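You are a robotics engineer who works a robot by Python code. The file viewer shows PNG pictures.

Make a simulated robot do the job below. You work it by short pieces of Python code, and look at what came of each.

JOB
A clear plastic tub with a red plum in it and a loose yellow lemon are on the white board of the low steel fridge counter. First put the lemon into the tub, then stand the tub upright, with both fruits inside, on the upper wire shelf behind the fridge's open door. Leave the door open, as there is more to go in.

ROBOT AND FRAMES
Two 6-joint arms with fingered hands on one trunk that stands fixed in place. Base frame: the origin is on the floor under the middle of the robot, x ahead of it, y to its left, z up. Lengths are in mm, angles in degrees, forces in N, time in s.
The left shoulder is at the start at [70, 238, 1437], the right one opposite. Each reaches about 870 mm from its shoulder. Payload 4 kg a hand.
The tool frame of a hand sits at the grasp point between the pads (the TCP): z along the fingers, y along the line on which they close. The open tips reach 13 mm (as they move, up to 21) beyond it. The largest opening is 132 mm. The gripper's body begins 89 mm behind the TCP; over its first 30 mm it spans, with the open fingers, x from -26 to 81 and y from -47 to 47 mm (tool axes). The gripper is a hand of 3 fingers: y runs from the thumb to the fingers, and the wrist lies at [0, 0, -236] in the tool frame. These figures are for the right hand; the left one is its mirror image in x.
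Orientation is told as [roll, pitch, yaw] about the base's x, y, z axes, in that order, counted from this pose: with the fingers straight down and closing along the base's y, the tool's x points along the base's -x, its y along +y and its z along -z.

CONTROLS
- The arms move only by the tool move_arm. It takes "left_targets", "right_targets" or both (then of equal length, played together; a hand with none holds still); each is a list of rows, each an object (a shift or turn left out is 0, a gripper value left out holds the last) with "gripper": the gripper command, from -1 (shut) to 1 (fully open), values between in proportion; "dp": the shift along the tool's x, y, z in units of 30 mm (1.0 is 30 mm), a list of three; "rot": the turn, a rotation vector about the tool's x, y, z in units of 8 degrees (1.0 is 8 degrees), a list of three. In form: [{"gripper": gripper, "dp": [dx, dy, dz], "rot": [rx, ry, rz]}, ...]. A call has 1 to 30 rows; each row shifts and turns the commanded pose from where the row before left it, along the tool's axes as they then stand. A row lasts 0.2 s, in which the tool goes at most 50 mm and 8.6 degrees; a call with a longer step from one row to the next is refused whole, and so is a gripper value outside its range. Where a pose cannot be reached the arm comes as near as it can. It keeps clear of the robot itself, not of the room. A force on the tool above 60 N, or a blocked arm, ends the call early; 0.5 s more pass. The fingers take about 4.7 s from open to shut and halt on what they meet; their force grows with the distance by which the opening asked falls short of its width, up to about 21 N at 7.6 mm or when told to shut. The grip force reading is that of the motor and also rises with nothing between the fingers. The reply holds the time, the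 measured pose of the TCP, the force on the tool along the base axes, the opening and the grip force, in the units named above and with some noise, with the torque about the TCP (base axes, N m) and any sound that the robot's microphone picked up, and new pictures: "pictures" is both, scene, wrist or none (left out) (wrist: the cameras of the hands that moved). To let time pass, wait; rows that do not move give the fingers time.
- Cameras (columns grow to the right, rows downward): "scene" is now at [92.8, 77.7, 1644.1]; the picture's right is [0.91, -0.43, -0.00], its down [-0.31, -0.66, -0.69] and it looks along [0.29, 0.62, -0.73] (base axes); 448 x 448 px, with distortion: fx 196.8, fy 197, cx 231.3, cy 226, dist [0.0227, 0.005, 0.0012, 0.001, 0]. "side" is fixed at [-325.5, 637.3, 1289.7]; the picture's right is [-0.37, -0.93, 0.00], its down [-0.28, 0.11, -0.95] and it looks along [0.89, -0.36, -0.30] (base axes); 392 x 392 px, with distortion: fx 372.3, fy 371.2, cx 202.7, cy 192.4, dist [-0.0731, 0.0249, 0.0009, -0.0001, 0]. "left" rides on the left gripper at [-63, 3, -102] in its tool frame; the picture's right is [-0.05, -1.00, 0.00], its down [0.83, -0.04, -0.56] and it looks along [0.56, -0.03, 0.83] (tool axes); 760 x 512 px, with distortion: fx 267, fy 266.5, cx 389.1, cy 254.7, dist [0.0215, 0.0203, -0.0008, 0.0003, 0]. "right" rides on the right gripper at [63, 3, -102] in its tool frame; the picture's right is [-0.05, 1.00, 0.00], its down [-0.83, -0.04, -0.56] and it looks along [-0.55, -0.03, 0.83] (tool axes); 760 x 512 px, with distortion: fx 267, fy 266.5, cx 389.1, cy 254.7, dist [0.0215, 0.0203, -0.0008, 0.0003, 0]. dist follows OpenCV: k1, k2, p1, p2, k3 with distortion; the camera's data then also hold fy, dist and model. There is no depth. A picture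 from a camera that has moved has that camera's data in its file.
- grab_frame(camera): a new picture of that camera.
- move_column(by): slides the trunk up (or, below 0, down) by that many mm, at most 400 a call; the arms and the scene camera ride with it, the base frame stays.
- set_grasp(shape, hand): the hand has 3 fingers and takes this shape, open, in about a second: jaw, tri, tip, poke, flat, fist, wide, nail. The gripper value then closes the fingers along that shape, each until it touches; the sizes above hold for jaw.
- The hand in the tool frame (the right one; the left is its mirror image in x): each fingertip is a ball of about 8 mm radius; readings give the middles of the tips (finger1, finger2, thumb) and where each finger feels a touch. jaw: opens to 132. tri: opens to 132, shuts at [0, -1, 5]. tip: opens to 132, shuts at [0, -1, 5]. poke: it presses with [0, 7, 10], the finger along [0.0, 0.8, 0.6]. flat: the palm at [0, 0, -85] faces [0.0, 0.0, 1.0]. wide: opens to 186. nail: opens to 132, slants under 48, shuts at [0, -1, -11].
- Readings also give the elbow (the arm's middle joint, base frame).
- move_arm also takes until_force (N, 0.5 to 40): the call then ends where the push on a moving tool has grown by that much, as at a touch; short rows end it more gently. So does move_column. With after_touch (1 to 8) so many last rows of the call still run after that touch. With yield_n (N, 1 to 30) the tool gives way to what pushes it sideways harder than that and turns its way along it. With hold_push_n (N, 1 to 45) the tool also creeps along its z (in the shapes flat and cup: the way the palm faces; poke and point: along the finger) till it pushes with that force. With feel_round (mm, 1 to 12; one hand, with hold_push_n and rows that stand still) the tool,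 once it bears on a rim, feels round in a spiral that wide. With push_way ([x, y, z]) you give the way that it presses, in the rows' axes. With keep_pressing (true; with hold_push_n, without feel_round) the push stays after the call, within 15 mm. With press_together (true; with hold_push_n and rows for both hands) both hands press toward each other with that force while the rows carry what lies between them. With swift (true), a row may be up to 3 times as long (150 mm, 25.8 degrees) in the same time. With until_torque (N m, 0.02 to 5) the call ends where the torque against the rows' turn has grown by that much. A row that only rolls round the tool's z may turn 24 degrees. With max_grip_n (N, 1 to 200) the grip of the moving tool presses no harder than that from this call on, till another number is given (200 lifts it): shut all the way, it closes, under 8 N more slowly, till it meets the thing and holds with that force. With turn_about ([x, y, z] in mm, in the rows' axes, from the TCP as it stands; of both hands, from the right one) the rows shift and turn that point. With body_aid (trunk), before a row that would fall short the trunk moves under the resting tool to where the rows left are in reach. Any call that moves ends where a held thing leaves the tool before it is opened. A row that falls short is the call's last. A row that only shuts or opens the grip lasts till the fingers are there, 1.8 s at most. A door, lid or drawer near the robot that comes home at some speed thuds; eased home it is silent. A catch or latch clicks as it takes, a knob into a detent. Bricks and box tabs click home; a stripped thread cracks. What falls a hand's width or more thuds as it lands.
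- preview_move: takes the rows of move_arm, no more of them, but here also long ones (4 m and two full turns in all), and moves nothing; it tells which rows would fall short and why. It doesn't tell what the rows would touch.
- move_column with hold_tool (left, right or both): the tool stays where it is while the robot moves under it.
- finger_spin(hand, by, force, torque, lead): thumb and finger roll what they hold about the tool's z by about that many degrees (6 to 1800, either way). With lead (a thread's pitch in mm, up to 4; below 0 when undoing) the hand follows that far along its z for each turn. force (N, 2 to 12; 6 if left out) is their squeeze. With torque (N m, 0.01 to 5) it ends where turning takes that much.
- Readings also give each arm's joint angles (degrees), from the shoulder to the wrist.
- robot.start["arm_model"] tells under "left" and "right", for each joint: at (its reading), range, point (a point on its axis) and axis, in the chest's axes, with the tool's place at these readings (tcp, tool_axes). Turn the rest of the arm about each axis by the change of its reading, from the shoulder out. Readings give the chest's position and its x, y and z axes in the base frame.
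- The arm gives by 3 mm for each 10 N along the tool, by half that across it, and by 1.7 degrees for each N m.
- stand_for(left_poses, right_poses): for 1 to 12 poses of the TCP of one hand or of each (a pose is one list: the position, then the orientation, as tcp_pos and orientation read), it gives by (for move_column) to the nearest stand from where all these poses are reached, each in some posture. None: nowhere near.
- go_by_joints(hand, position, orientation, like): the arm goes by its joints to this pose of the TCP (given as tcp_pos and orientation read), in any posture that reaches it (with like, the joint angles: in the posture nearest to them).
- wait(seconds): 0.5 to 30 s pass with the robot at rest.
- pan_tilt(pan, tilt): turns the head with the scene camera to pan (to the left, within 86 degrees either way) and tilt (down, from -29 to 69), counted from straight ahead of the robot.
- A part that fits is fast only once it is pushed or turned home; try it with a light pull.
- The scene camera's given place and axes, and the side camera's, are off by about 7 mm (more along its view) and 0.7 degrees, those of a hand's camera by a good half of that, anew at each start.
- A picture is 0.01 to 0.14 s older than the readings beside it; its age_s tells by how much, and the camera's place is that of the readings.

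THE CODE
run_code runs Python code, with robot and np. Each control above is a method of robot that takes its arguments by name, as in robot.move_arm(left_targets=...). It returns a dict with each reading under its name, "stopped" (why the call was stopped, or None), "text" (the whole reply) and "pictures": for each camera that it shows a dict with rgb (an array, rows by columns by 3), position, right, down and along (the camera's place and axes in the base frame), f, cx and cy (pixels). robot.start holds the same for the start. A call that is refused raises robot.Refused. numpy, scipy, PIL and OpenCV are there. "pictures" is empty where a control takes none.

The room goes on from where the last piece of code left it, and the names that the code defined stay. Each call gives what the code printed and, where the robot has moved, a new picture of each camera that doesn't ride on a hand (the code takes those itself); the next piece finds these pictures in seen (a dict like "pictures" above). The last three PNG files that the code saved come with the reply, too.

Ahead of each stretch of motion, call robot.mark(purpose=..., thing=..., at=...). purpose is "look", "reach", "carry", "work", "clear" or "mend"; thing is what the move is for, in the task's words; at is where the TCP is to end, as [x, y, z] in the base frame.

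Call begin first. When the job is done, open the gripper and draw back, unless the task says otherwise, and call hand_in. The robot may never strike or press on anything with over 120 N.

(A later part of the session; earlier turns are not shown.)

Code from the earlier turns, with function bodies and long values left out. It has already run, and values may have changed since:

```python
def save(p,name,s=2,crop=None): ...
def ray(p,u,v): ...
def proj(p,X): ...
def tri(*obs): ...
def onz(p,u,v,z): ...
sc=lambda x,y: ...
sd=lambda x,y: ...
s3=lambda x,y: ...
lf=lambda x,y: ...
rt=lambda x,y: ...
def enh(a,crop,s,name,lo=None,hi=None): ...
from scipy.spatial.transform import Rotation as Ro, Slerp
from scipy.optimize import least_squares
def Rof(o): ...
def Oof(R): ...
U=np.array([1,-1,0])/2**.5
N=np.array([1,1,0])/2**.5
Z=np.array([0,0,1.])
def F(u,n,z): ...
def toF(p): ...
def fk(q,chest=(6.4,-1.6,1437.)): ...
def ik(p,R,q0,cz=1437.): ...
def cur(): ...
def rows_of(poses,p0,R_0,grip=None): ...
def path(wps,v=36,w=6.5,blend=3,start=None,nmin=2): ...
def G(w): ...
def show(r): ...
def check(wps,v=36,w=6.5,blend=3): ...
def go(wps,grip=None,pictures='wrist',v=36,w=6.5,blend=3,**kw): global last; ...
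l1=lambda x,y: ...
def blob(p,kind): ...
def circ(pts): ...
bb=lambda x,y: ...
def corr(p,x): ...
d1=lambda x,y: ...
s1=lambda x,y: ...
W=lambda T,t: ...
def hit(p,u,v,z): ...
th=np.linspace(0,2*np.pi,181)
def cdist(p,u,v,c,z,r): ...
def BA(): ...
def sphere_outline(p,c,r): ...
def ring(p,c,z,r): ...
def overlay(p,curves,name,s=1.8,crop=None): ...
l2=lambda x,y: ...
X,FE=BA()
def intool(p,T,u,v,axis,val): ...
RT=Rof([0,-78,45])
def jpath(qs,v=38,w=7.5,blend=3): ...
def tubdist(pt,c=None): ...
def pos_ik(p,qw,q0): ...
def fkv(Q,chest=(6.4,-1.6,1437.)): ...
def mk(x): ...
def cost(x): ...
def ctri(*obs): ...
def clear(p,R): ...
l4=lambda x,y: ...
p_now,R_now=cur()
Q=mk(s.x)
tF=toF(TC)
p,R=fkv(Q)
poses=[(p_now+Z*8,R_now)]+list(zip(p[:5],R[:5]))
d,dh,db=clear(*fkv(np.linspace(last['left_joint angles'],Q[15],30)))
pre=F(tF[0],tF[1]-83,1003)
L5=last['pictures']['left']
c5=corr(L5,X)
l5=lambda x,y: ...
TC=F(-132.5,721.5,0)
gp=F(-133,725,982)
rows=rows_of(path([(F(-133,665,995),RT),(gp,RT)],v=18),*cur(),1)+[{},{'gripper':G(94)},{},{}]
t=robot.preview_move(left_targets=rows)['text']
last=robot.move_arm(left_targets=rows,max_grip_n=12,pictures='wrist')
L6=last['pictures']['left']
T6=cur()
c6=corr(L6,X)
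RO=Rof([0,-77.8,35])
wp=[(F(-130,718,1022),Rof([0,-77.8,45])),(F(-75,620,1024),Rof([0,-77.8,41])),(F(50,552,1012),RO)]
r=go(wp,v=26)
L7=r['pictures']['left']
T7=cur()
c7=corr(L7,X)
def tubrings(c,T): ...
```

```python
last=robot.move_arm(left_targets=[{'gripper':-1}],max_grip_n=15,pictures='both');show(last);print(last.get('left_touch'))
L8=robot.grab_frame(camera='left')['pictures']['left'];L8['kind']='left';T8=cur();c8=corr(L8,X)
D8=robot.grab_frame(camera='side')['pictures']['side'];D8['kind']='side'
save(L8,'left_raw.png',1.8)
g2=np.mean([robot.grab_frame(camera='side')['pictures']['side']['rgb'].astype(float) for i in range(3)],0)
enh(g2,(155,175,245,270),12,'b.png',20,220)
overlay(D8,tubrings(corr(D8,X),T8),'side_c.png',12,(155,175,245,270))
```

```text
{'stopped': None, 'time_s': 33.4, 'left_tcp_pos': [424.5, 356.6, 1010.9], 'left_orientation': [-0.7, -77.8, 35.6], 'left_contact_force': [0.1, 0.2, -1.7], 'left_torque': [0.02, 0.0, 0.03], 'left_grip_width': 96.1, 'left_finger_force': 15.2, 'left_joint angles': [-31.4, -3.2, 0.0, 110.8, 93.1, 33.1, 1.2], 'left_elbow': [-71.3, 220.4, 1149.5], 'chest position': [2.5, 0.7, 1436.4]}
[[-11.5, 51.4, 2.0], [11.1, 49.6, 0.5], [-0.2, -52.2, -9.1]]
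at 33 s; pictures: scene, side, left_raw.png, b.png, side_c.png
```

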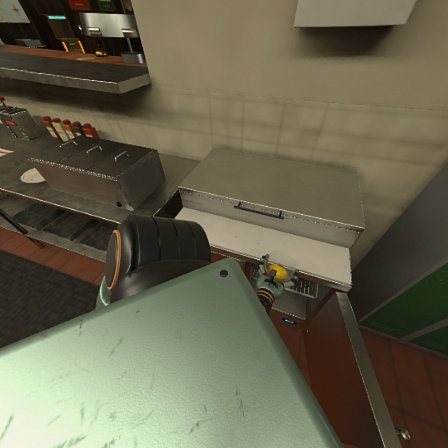

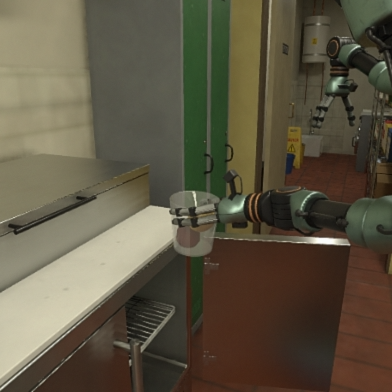

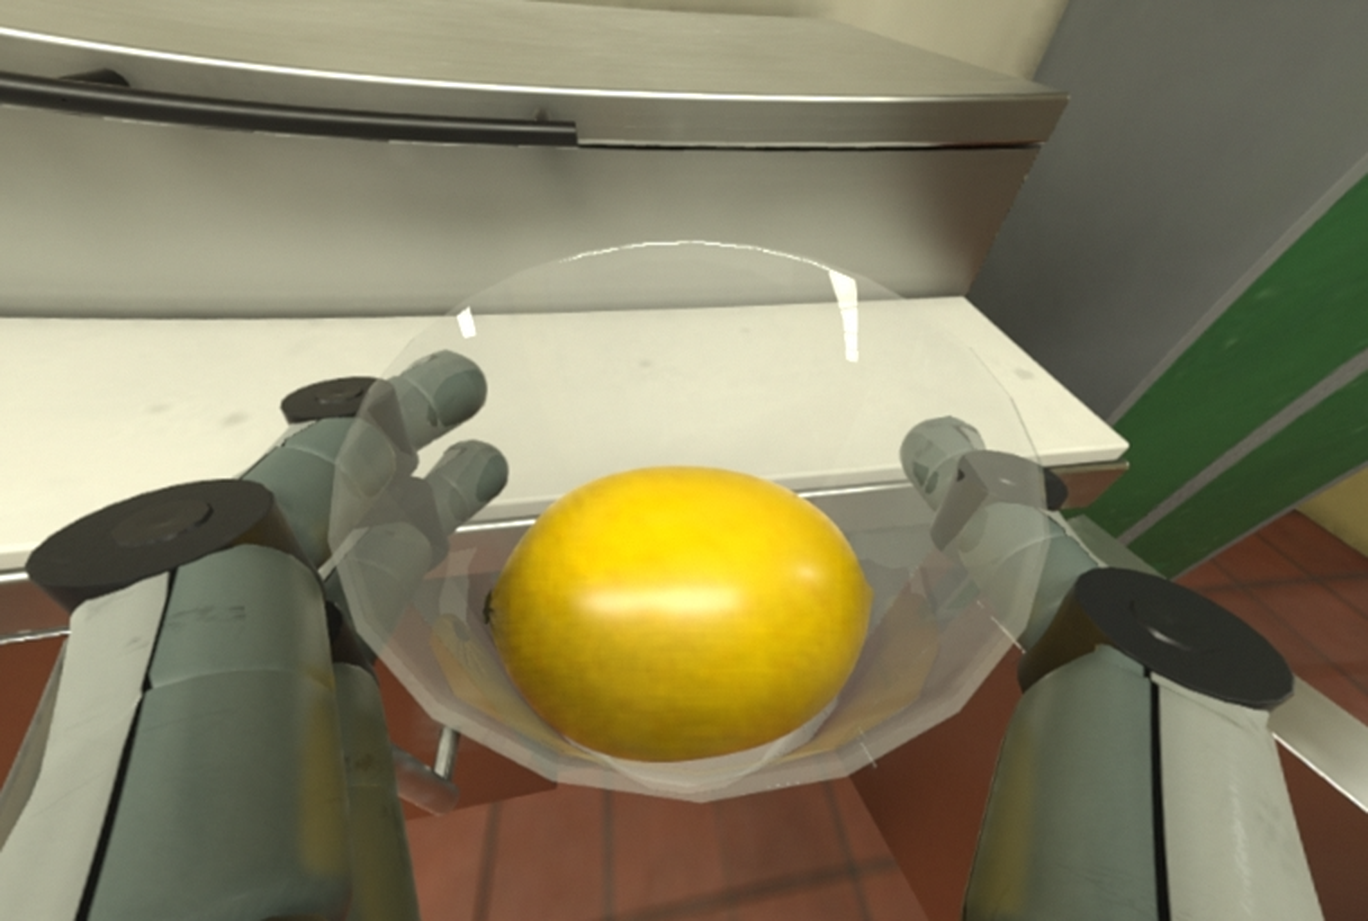

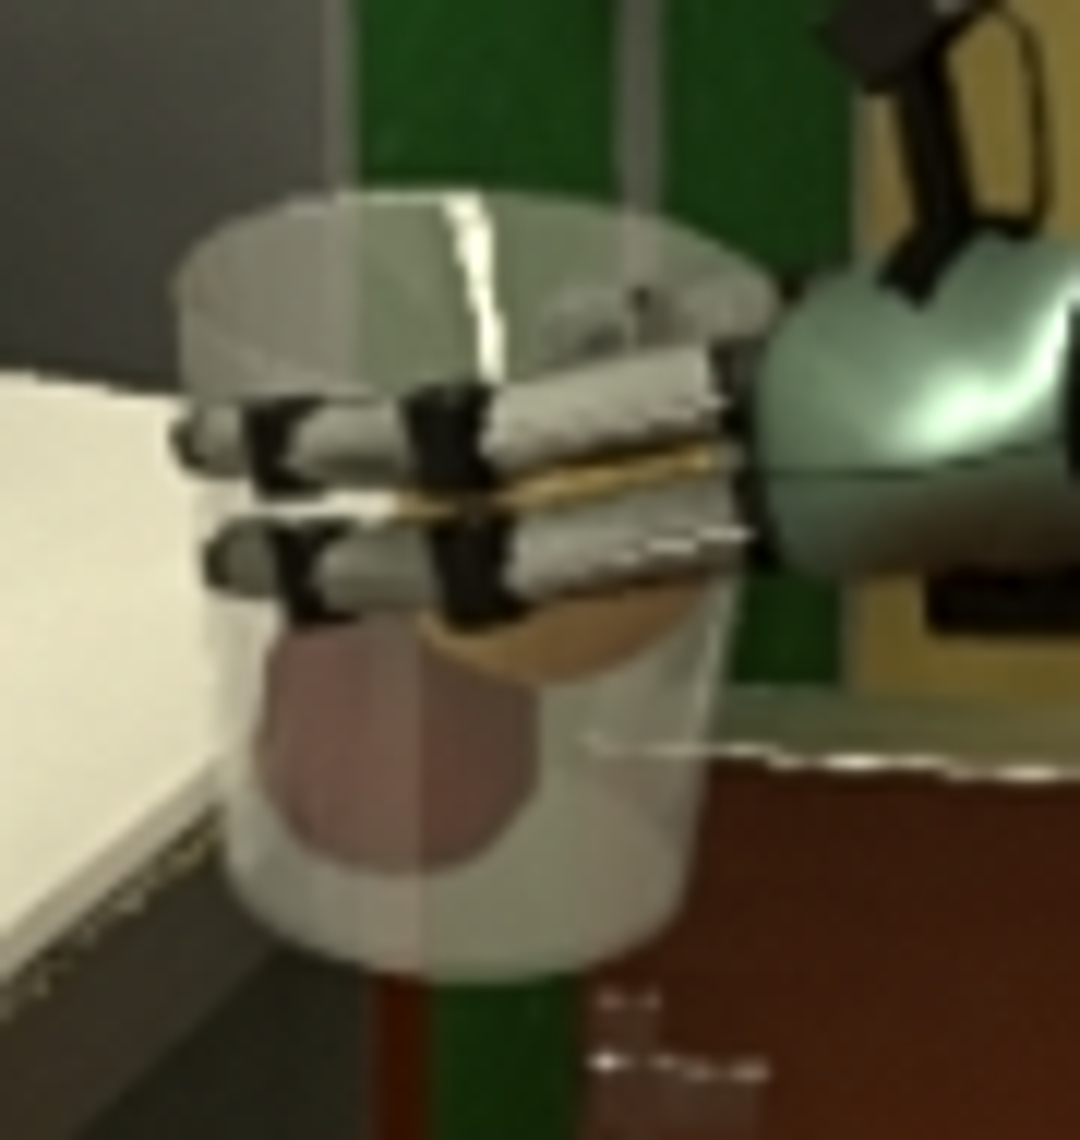

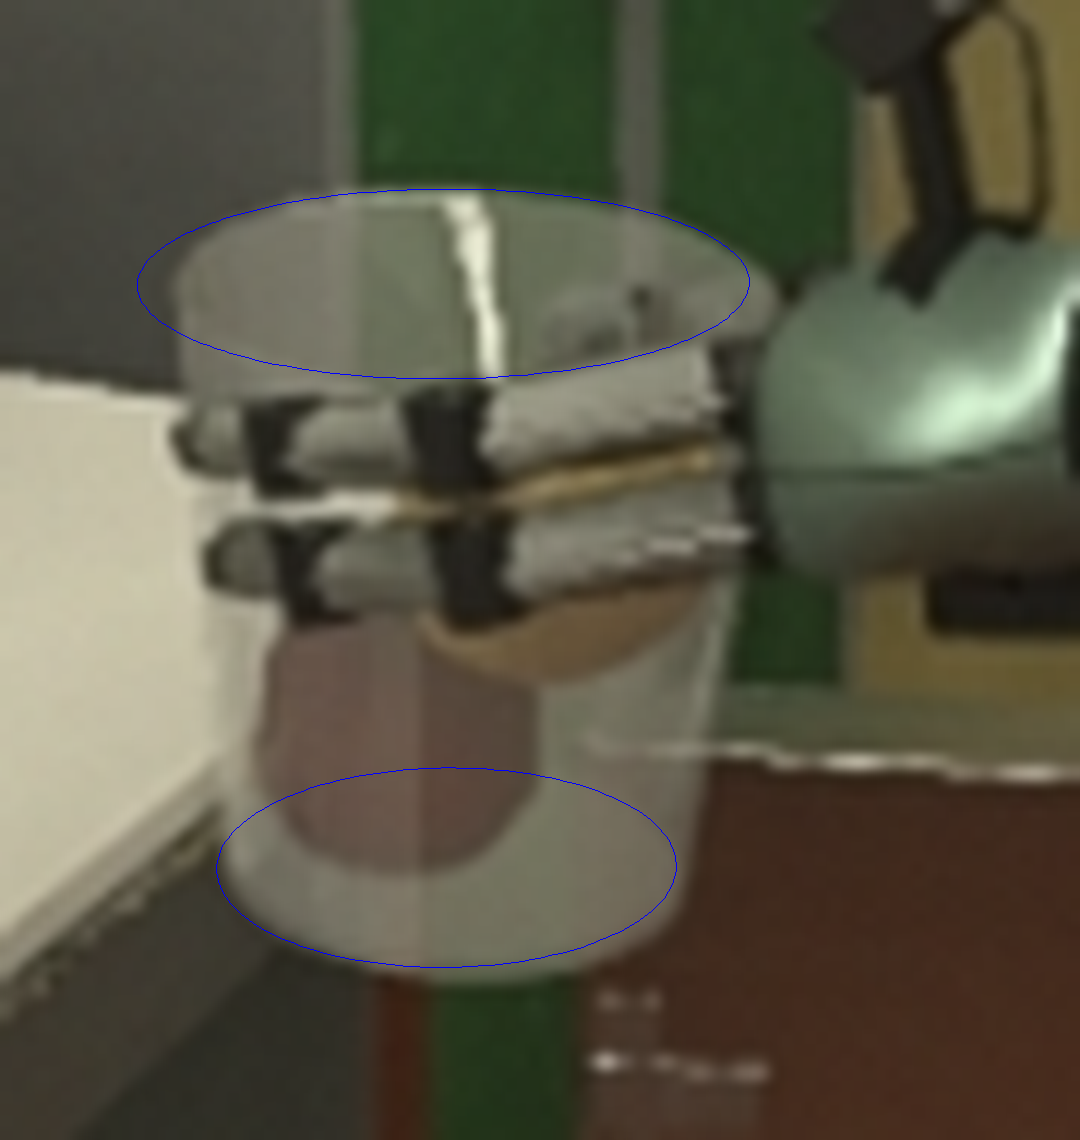

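```python
last=robot.move_column(by=-350);print(last['text'])
L9=robot.grab_frame(camera='left')['pictures']['left'];L9['kind']='left';T9=cur();c9=corr(L9,X)
D9=robot.grab_frame(camera='side')['pictures']['side'];D9['kind']='side'
S9=robot.grab_frame(camera='scene')['pictures']['scene'];S9['kind']='scene'
save(L9,'left_raw.png',1.8);save(D9,'side.png',3);save(S9,'scene_c.png',5,(190,120,430,340))
```

```text
time_s: 38.0
left_tcp_pos: [423.9, 356.2, 662.0]
left_orientation: [-0.7, -77.6, 35.7]
left_contact_force: [-0.7, -0.4, -1.8]
left_torque: [0.03, 0.02, -0.02]
left_grip_width: 95.7
left_finger_force: 15.4
left_shape: jaw
left_fingertips: [[-12.3, 55.0, 4.8], [12.4, 54.3, 4.6], [0.2, -58.0, 3.8]]
left_touch: [[-11.6, 50.4, 2.2], [11.4, 50.8, 1.6], [-0.3, -53.2, -8.2]]
left_joint angles: [-31.4, -3.3, 0.0, 111.0, 93.2, 33.1, 0.9]
left_elbow: [-73.5, 219.0, 799.8]
right_tcp_pos: [655.9, -236.3, 810.4]
right_orientation: [0.0, 0.1, -0.1]
right_contact_force: [-0.3, -0.3, -0.2]
right_torque: [0.01, -0.02, 0.03]
right_grip_width: 131.7
right_finger_force: 0.2
right_shape: jaw
right_fingertips: [[11.5, 74.0, 4.1], [-12.5, 74.0, 5.2], [-0.3, -75.0, 3.9]]
right_joint angles: [57.5, 0.0, 0.0, 58.1, 0.0, -115.6, -90.0]
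right_elbow: [357.4, -236.5, 939.4]
trunk travel left (down, up): [-533.0, 407.0]
chest position: [2.1, 0.1, 1086.6]
chest axes: [[1.0, 0.0, -0.0023], [0.0, 1.0, -0.0002], [0.0023, 0.0002, 1.0]]
head pan, tilt: [64.8, 46.4]
at 38 s; pictures: scene, side, left_raw.png, side.png, scene_c.png
```

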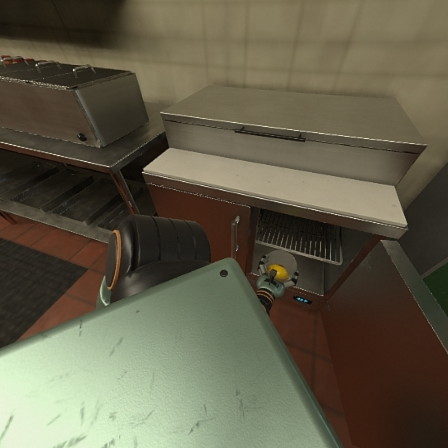

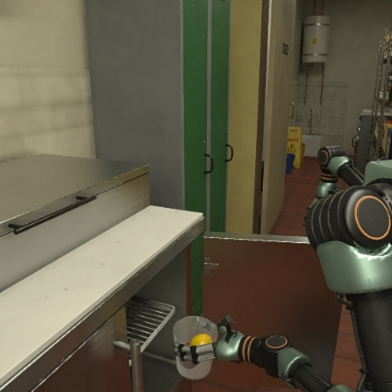

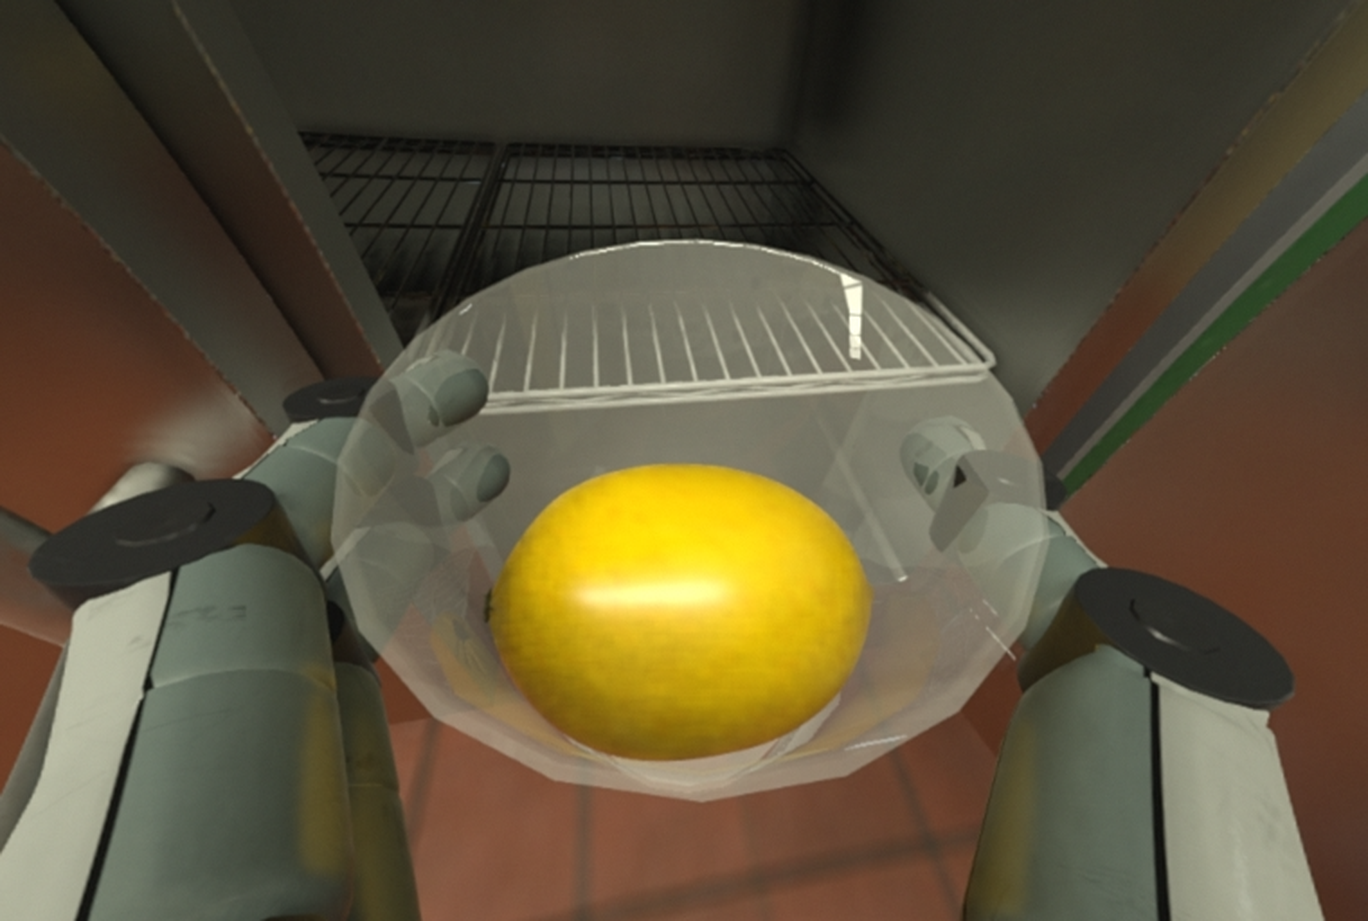

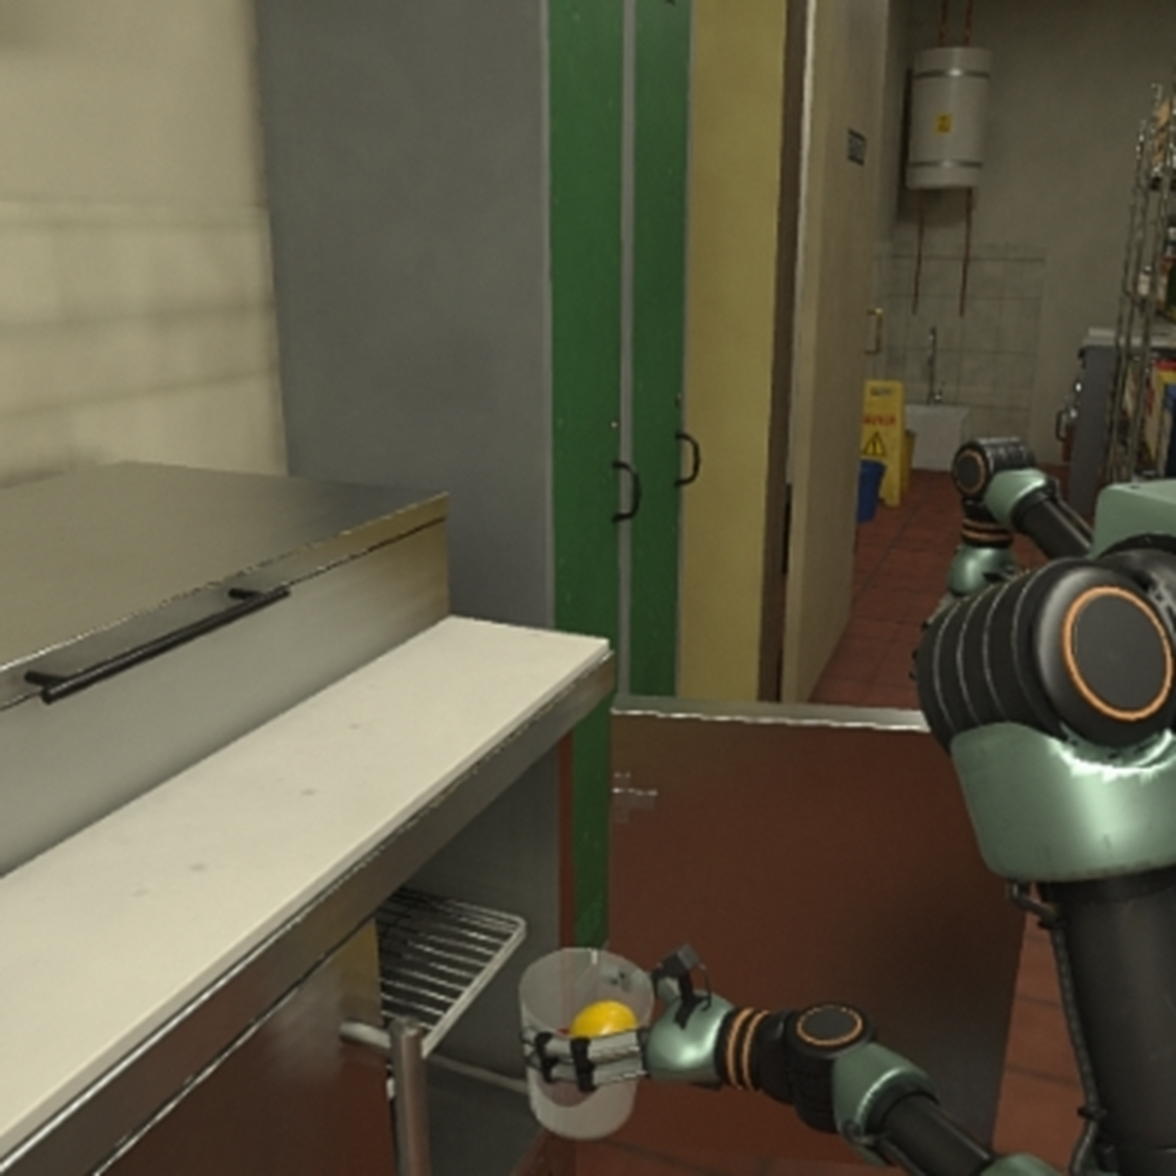

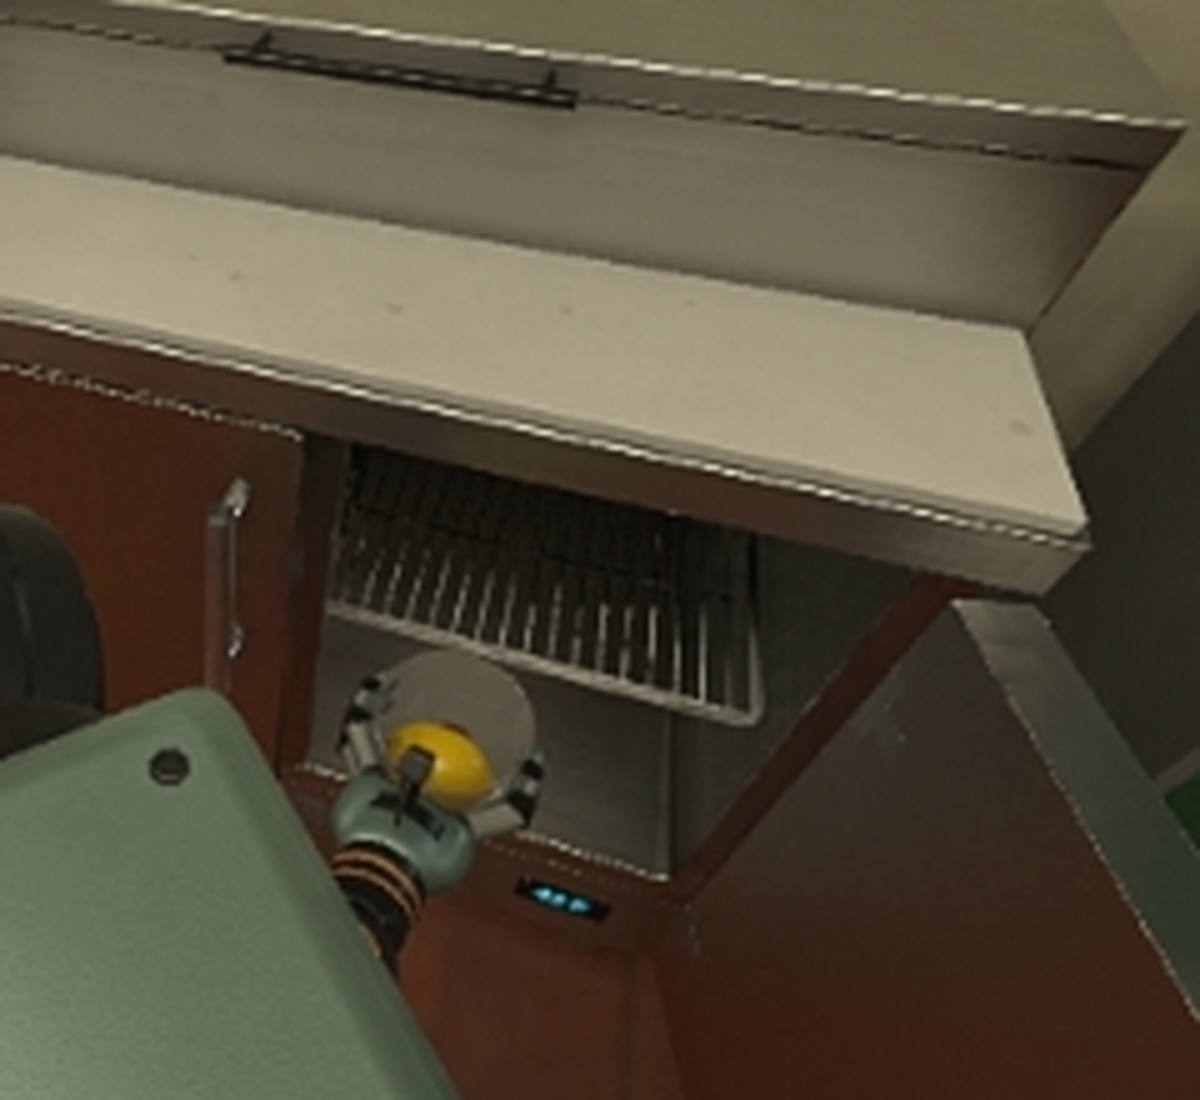

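```python
l9=lambda x,y:(L9,x/1.8-.5,y/1.8-.5)
s9=lambda x,y:(S9,x/5+190-.5,y/5+120-.5)
print('shelf corner',ctri(l9(993,362),sd(928,705),s9(757,716),s1(745,824)))
print('floor corner',ctri(l9(903,578),sd(1000,1060),s9(667,878)))
for z in (540,548):
    print(z,'front',[toF(onz(c9,*l9(*q)[1:],z)) for q in [(490,397),(700,384),(900,373),(993,362)]],'back',[toF(onz(c9,*l9(*q)[1:],z)) for q in [(505,150),(785,153)]])
    print(z,'side',[toF(onz(corr(D9,X),*sd(*q)[1:],z)) for q in [(920,712),(830,828),(730,945)]])
print('wires',[toF(onz(c9,*l9(*q)[1:],542))[0] for q in [(527,392),(561,389),(596,387),(630,385),(664,383),(696,381),(728,379),(759,377),(789,375),(819,373)]])
b8=lambda x,y:(x/12+155-.5,y/12+175-.5)
cd=corr(D8,X)
rimL=[(x/1.8-.5,y/1.8-.5) for x,y in [(560,262),(690,239),(830,267),(905,300),(975,350),(1015,405),(1049,520),(1030,620),(965,712),(850,776),(700,802),(555,781),(430,716),(352,625),(329,530),(345,440),(400,352),(465,302)]]
rimS=[b8(*q) for q in [(172,285),(230,228),(340,195),(460,190),(600,205),(720,245),(780,295),(300,370),(220,338)]]
baseS=[b8(*q) for q in [(235,885),(300,945),(400,977),(500,984),(600,965),(670,925)]]
def tubpts(x,h,r):
    Rt=Ro.from_rotvec(np.radians([x[3],x[4],0])).as_matrix();return x[:3]+np.c_[r*np.cos(th),r*np.sin(th),0*th+h]@Rt.T
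def cd2(uv,q):
    a=uv[:-1];b=uv[1:]-a;q=np.array(q)-a;t=np.clip((q*b).sum(1)/(b*b).sum(1),0,1);d=np.linalg.norm(q-t[:,None]*b,axis=1);i=d.argmin();return d[i]*np.sign(b[i,0]*q[i,1]-b[i,1]*q[i,0])
def f(x):
    a=proj(c8,tubpts(x,121.5,57.2));b=proj(cd,tubpts(x,121.5,57.2))+x[5:7];c=proj(cd,tubpts(x,0,45))+x[5:7]
    return np.r_[[cd2(a,q)/2 for q in rimL],[cd2(b,q)/.5 for q in rimS],[cd2(c,q)/.5 for q in baseS],x[5:7]]
s=least_squares(f,np.r_[T8[0]-Z*95,0,0,0,0]);print(s.x.round(1),np.abs(s.fun).max())
axis=Ro.from_rotvec(np.radians([s.x[3],s.x[4],0])).apply(Z);axT=T8[1].T@axis;baseT=T8[1].T@(s.x[:3]-T8[0]);print('axis',axis@U,axis@N,axT,'base in tool',baseT)
save(L9,'a.png',4,(250,60,580,260));save(D9,'b.png',10,(110,280,220,392))
```

```text
shelf corner (array([302.6, 734.5, 543. ]), [1.6, 1.9, 0.5, 2.0])
floor corner (array([308.4, 697.4, 295.9]), [1.4, 1.5, 0.6])
540 front [array([-50.5, 735.4, 540. ]), array([ 85.5, 736.3, 540. ]), array([232. , 734.8, 540. ]), array([309.4, 740.6, 540. ])] back [array([ -95.4, 1271.2,  540. ]), array([ 304. , 1281.3,  540. ])]
540 side [array([296.3, 738.4, 540. ]), array([183.4, 734. , 540. ]), array([ 83.7, 734.3, 540. ])]
548 front [array([-47.2, 725.1, 548. ]), array([ 83.4, 726. , 548. ]), array([224.1, 724.4, 548. ]), array([298.3, 730.1, 548. ])] back [array([ -90.3, 1239.5,  548. ]), array([ 293.2, 1249.3,  548. ])]
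548 side [array([286. , 732.8, 548. ]), array([174.3, 728.5, 548. ]), array([ 75.7, 728.7, 548. ])]
wires [np.float64(-27.6), np.float64(-6.4), np.float64(15.9), np.float64(38.1), np.float64(60.9), np.float64(82.7), np.float64(105.1), np.float64(127.2), np.float64(148.9), np.float64(171.2)]
[ 4.246e+02  3.556e+02  9.134e+02  2.000e+00 -4.600e+00  4.000e-01
 -9.000e-01] 1.8624569465975171
axis -0.03175236795630149 -0.08127793410117665 [-0.95564627  0.01445851 -0.29416178] base in tool [95.38029928 -0.66462311 20.10284902]
at 38 s; pictures: a.png, b.png
```

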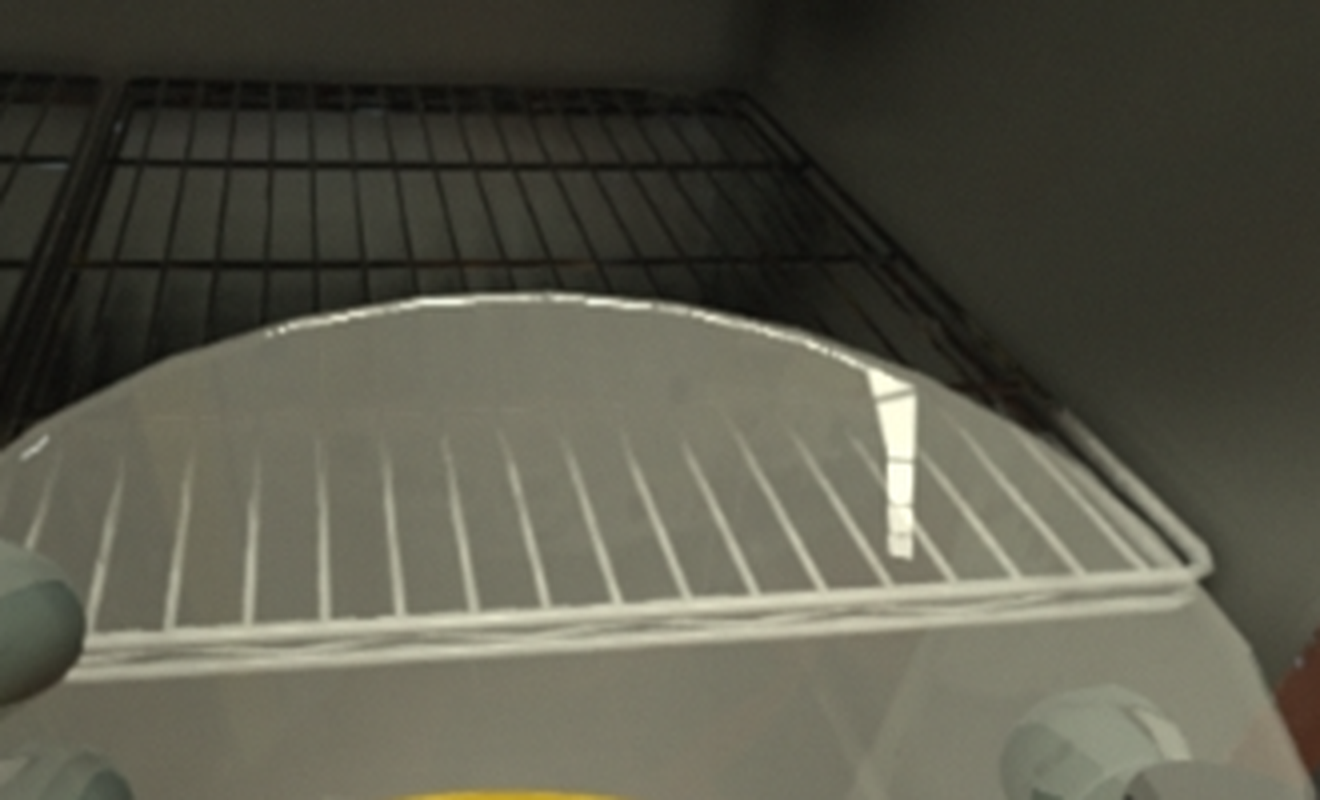

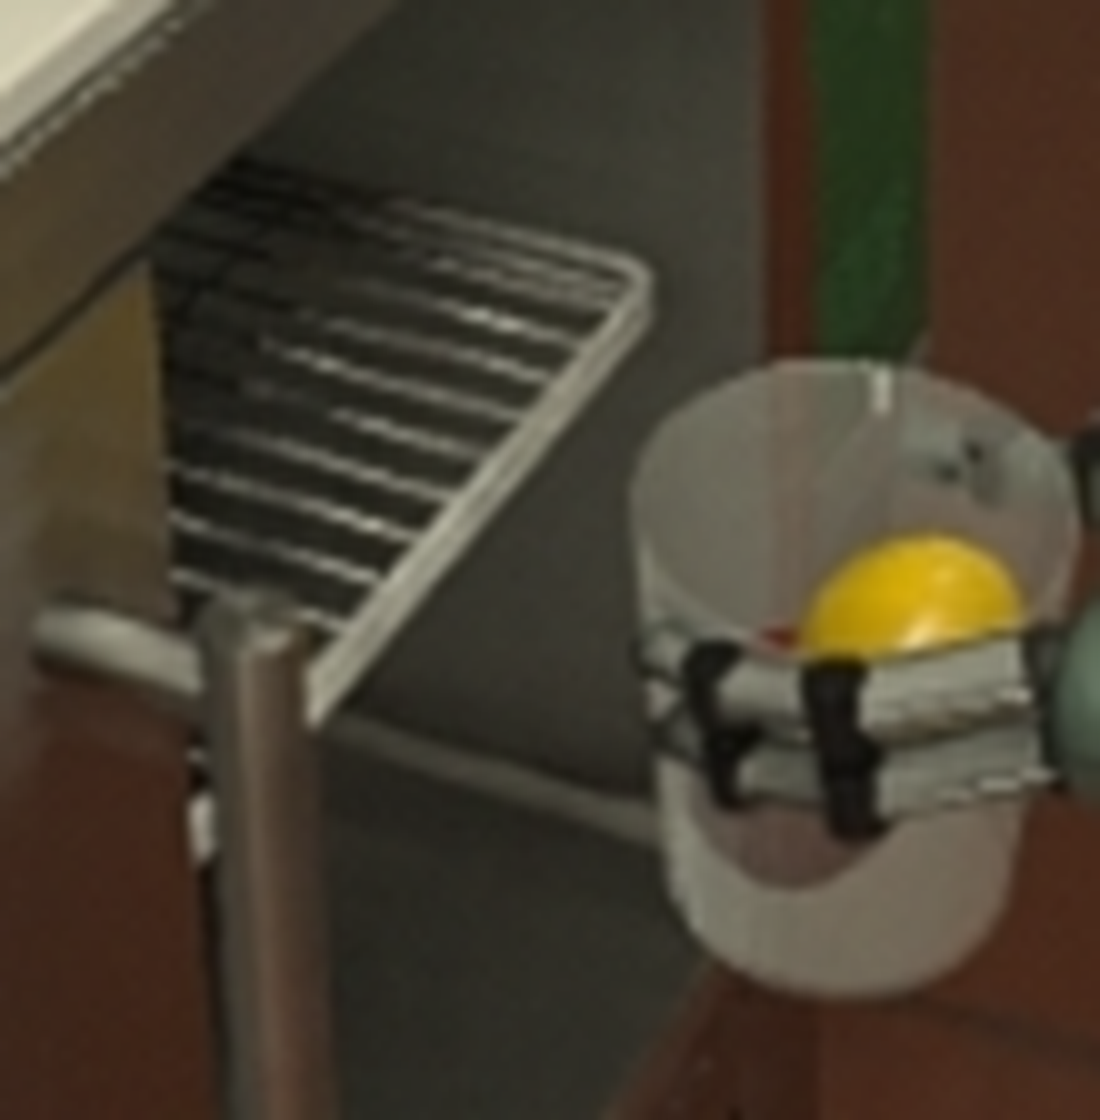

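```python
print('crossbars',[toF(onz(c9,x/4+250-.5,y/4+60-.5,535)) for x,y in [(450,410),(450,263),(450,165)]])
print('wires',[toF(onz(c9,x/4+250-.5,y/4+60-.5,537)) for x,y in [(474,605),(547,600),(618,597),(688,593),(755,590),(508,440),(570,445),(628,440),(686,445)]])
print('mullion',[toF(o+d*(695-o@N)/(d@N)) for o,d in [ray(c9,*l9(*q)[1:]) for q in [(203,0),(378,360)]]])
Rs=Rof([0,-73,43]);a=Rs@axT;cr=np.cross(a,Z);RS=Ro.from_rotvec(cr).as_matrix()@Rs;print(Oof(RS),RS@axT,toF(RS@baseT))
goal=F(95,818,540)-RS@baseT;print(toF(goal))
wp=[(F(85,670,667),Rof([0,-76,40])),(F(94,785,662),RS),(goal+Z*14,RS)]
check(wp,v=26)
```

```text
crossbars [array([ 66.2, 876.7, 535. ]), array([  80.3, 1024. ,  535. ]), array([  94.1, 1167.1,  535. ])]
wires [array([ 61.4, 746.8, 537. ]), array([ 84.6, 747.2, 537. ]), array([107.5, 746.7, 537. ]), array([130.6, 746.6, 537. ]), array([152.9, 746.1, 537. ]), array([ 85.6, 848.1, 537. ]), array([108.5, 842.7, 537. ]), array([131.6, 844.8, 537. ]), array([153.2, 839.4, 537. ])]
mullion [array([-74.1, 695. , 716.6]), array([-81.4, 695. , 597.1])]
[  2.81381334 -72.87143494  40.31001337] [-3.9892645e-07  3.2880967e-07  1.0000000e+00] [ -1.   -8.8 -97.1]
[ 96.  826.8 637.1]
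[432. 361. 662.] [ 51. 561. 662.] [-30.  -2.   0. 110.  97.  34.  -2.] 0.0 el [-202.  114.  794.] wr [ 12. 333. 714.]
[449. 369. 663.] [ 56. 579. 663.] [-27.  -1.   0. 109. 101.  36.  -4.] 0.0 el [-197.  132.  787.] wr [ 21. 351. 715.]
[471. 381. 664.] [ 64. 603. 664.] [-23.   1.   0. 106. 105.  38.  -7.] 0.0 el [-188.  156.  780.] wr [ 32. 374. 718.]
[494. 393. 665.] [ 71. 627. 665.] [-18.   3.   0. 104. 109.  39. -10.] 0.0 el [-178.  179.  774.] wr [ 44. 398. 720.]
[515. 405. 666.] [ 78. 651. 666.] [-14.   5.   0. 101. 112.  41. -11.] 0.0 el [-168.  202.  770.] wr [ 55. 422. 722.]
[536. 418. 666.] [ 84. 675. 666.] [-10.   6.   0.  97. 115.  42. -12.] 0.0 el [-159.  226.  768.] wr [ 64. 447. 724.]
[556. 433. 666.] [ 87. 700. 666.] [ -6.   8.   0.  93. 118.  43. -13.] 0.0 el [-150.  248.  769.] wr [ 70. 472. 726.]
[576. 449. 665.] [ 89. 725. 665.] [ -2.  10.   0.  89. 120.  43. -14.] 0.0 el [-142.  271.  771.] wr [ 76. 497. 728.]
[595. 466. 663.] [ 91. 750. 664.] [  2.  12.   0.  85. 122.  43. -14.] 0.0 el [-133.  293.  775.] wr [ 80. 523. 729.]
[614. 482. 661.] [ 93. 775. 661.] [  6.  13.   0.  79. 124.  42. -14.] 0.0 el [-122.  314.  780.] wr [ 84. 548. 729.]
[632. 498. 658.] [ 95. 799. 658.] [ 10.  14.   0.  73. 124.  40. -13.] 0.0 el [-111.  334.  787.] wr [ 88. 573. 727.]
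[646. 511. 653.] [ 96. 818. 654.] [ 14.  15.   0.  68. 123.  38. -11.] 0.0 el [-101.  348.  794.] wr [ 89. 592. 723.]
[653. 517. 651.] [ 96. 827. 651.] [ 16.  15.   0.  65. 122.  37.  -9.] 0.0 el [-96. 356. 798.] wr [ 89. 601. 721.]
every row is in reach
left fingertips at the last pose, as now bent (base frame): [[623.0, 564.0, 663.0], [618.0, 558.0, 640.0], [696.0, 478.0, 650.0]]
at 38 s; pictures: scene, side
```

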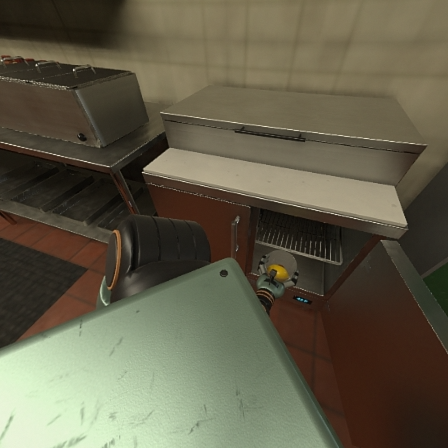

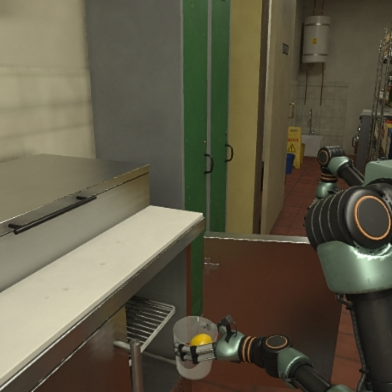

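```python
robot.mark(purpose='carry',thing='tub',at=[float(v) for v in goal])
r=go(wp,v=26)
LA=r['pictures']['left'];LA['kind']='left';TA=cur();cA=corr(LA,X)
def rings2(c,T):
    ax=T[1]@axT;b=T[0]+T[1]@baseT;e1=np.cross(ax,[1,0,0]);e1/=np.linalg.norm(e1);e2=np.cross(ax,e1)
    return [(proj(c,b+ax*h+rr*(np.outer(np.cos(th),e1)+np.outer(np.sin(th),e2))),'blue') for h,rr in ((121.5,57.2),(0,45))]
overlay(LA,rings2(cA,TA),'left.png')
DA=robot.grab_frame(camera='side')['pictures']['side'];DA['kind']='side'
overlay(DA,rings2(corr(DA,X),TA),'side_c.png',7,(70,240,230,392))
```

```text
{'stopped': None, 'time_s': 41.7, 'left_tcp_pos': [653.4, 517.4, 652.1], 'left_orientation': [3.3, -73.2, 40.1], 'left_contact_force': [-0.5, -0.8, -2.5], 'left_torque': [0.03, -0.02, 0.0], 'left_grip_width': 95.7, 'left_finger_force': 14.9, 'left_joint angles': [15.6, 14.9, 0.0, 65.3, 121.1, 37.2, -9.1], 'left_elbow': [182.2, 316.8, 799.5], 'chest position': [3.0, 1.9, 1087.2]}
  > left_touch: [[-12.2, 50.4, 1.7], [11.6, 49.8, 0.9], [0.1, -53.4, -7.8]]
  > left joints allow a turn about the tool's z of: [160.0, -180.0]
at 42 s; pictures: scene, side, left.png, side_c.png
```

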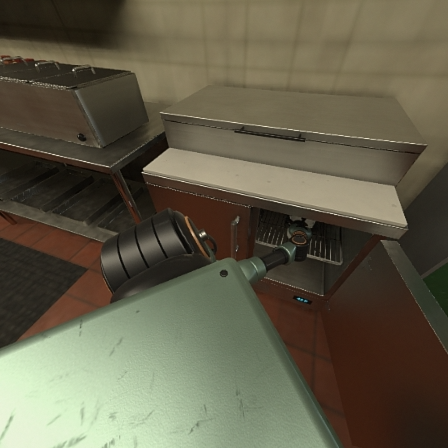

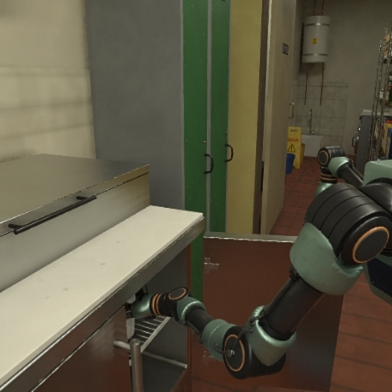

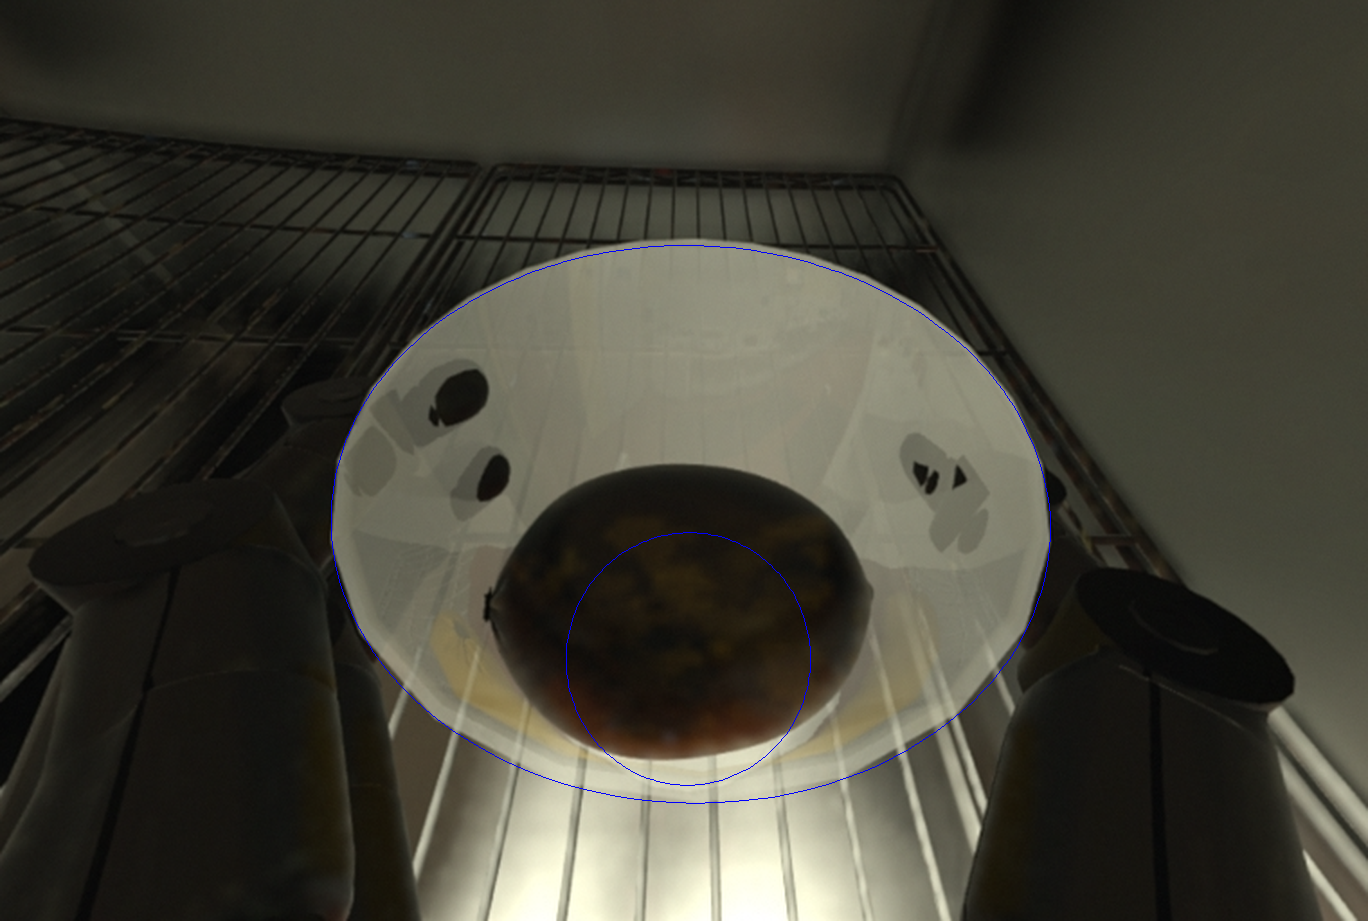

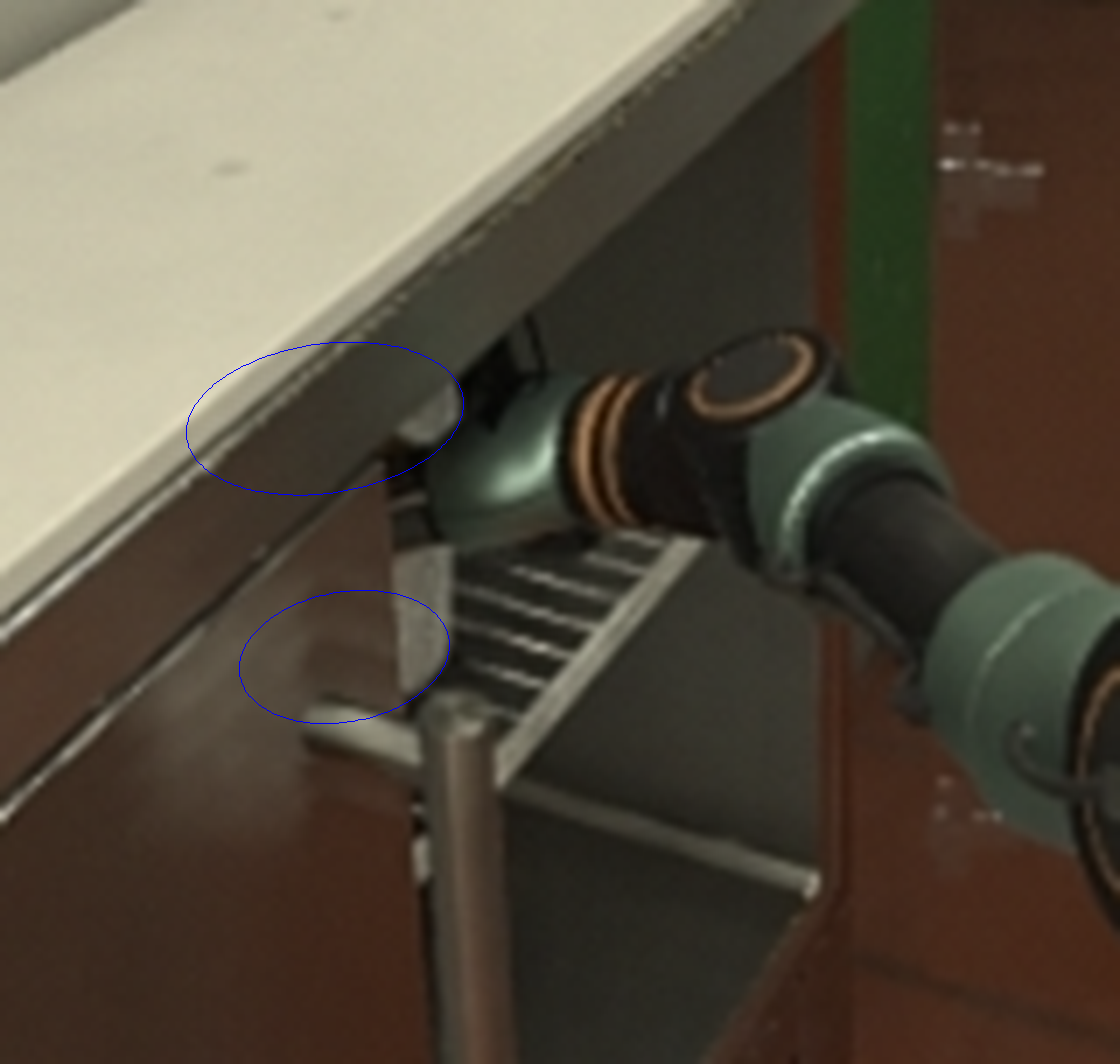

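```python
p0,R_=cur()
rows=rows_of([(p0-Z*h,R_) for h in [3,6,9,11,13,15,17,19,21,23,25,27]],p0,R_)
last=robot.move_arm(left_targets=rows,until_force=3,pictures='wrist');print(last['text'])
LB=last['pictures']['left'];LB['kind']='left';TB=cur();cB=corr(LB,X)
overlay(LB,rings2(cB,TB),'left.png');print(toF(TB[0]+TB[1]@baseT))
```

```text
time_s: 43.9
left_tcp_pos: [654.2, 518.0, 638.9]
left_orientation: [3.2, -73.1, 40.2]
left_contact_force: [0.0, -0.1, -1.9]
left_torque: [0.05, -0.01, -0.02]
left_grip_width: 95.6
left_finger_force: 15.0
left_shape: jaw
left_fingertips: [[-12.3, 55.0, 4.8], [12.4, 54.3, 4.6], [0.2, -58.0, 3.8]]
left_touch: [[-12.1, 49.6, 2.0], [10.2, 50.0, 1.1], [0.2, -52.5, -7.7]]
left_joint angles: [16.5, 14.4, 0.0, 61.6, 117.1, 35.8, -4.8]
left_elbow: [185.4, 316.8, 797.9]
right_tcp_pos: [655.8, -237.1, 810.4]
right_orientation: [0.0, 0.1, -0.1]
right_contact_force: [0.6, 0.7, -0.2]
right_torque: [0.04, -0.01, 0.03]
right_grip_width: 131.7
right_finger_force: 0.1
right_shape: jaw
right_fingertips: [[11.5, 74.0, 4.1], [-12.5, 74.0, 5.2], [-0.3, -75.0, 3.9]]
right_joint angles: [57.2, 0.1, 0.0, 58.6, 0.0, -115.7, -90.0]
right_elbow: [354.9, -239.6, 940.4]
left joints allow a turn about the tool's z of: [160.0, -170.0]
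trunk travel left (down, up): [-533.0, 407.0]
chest position: [2.7, 1.7, 1087.2]
chest axes: [[1.0, 0.0, -0.0032], [0.0, 1.0, -0.0004], [0.0032, 0.0004, 1.0]]
head pan, tilt: [64.8, 46.4]
stopped in row 8 (left hand): the force on the tool changed by as much as was asked; the commanded pose now lies on the row's line, as far along as the tool got
[ 95.1 820.5 541.8]
at 44 s; pictures: scene, side, left.png
```

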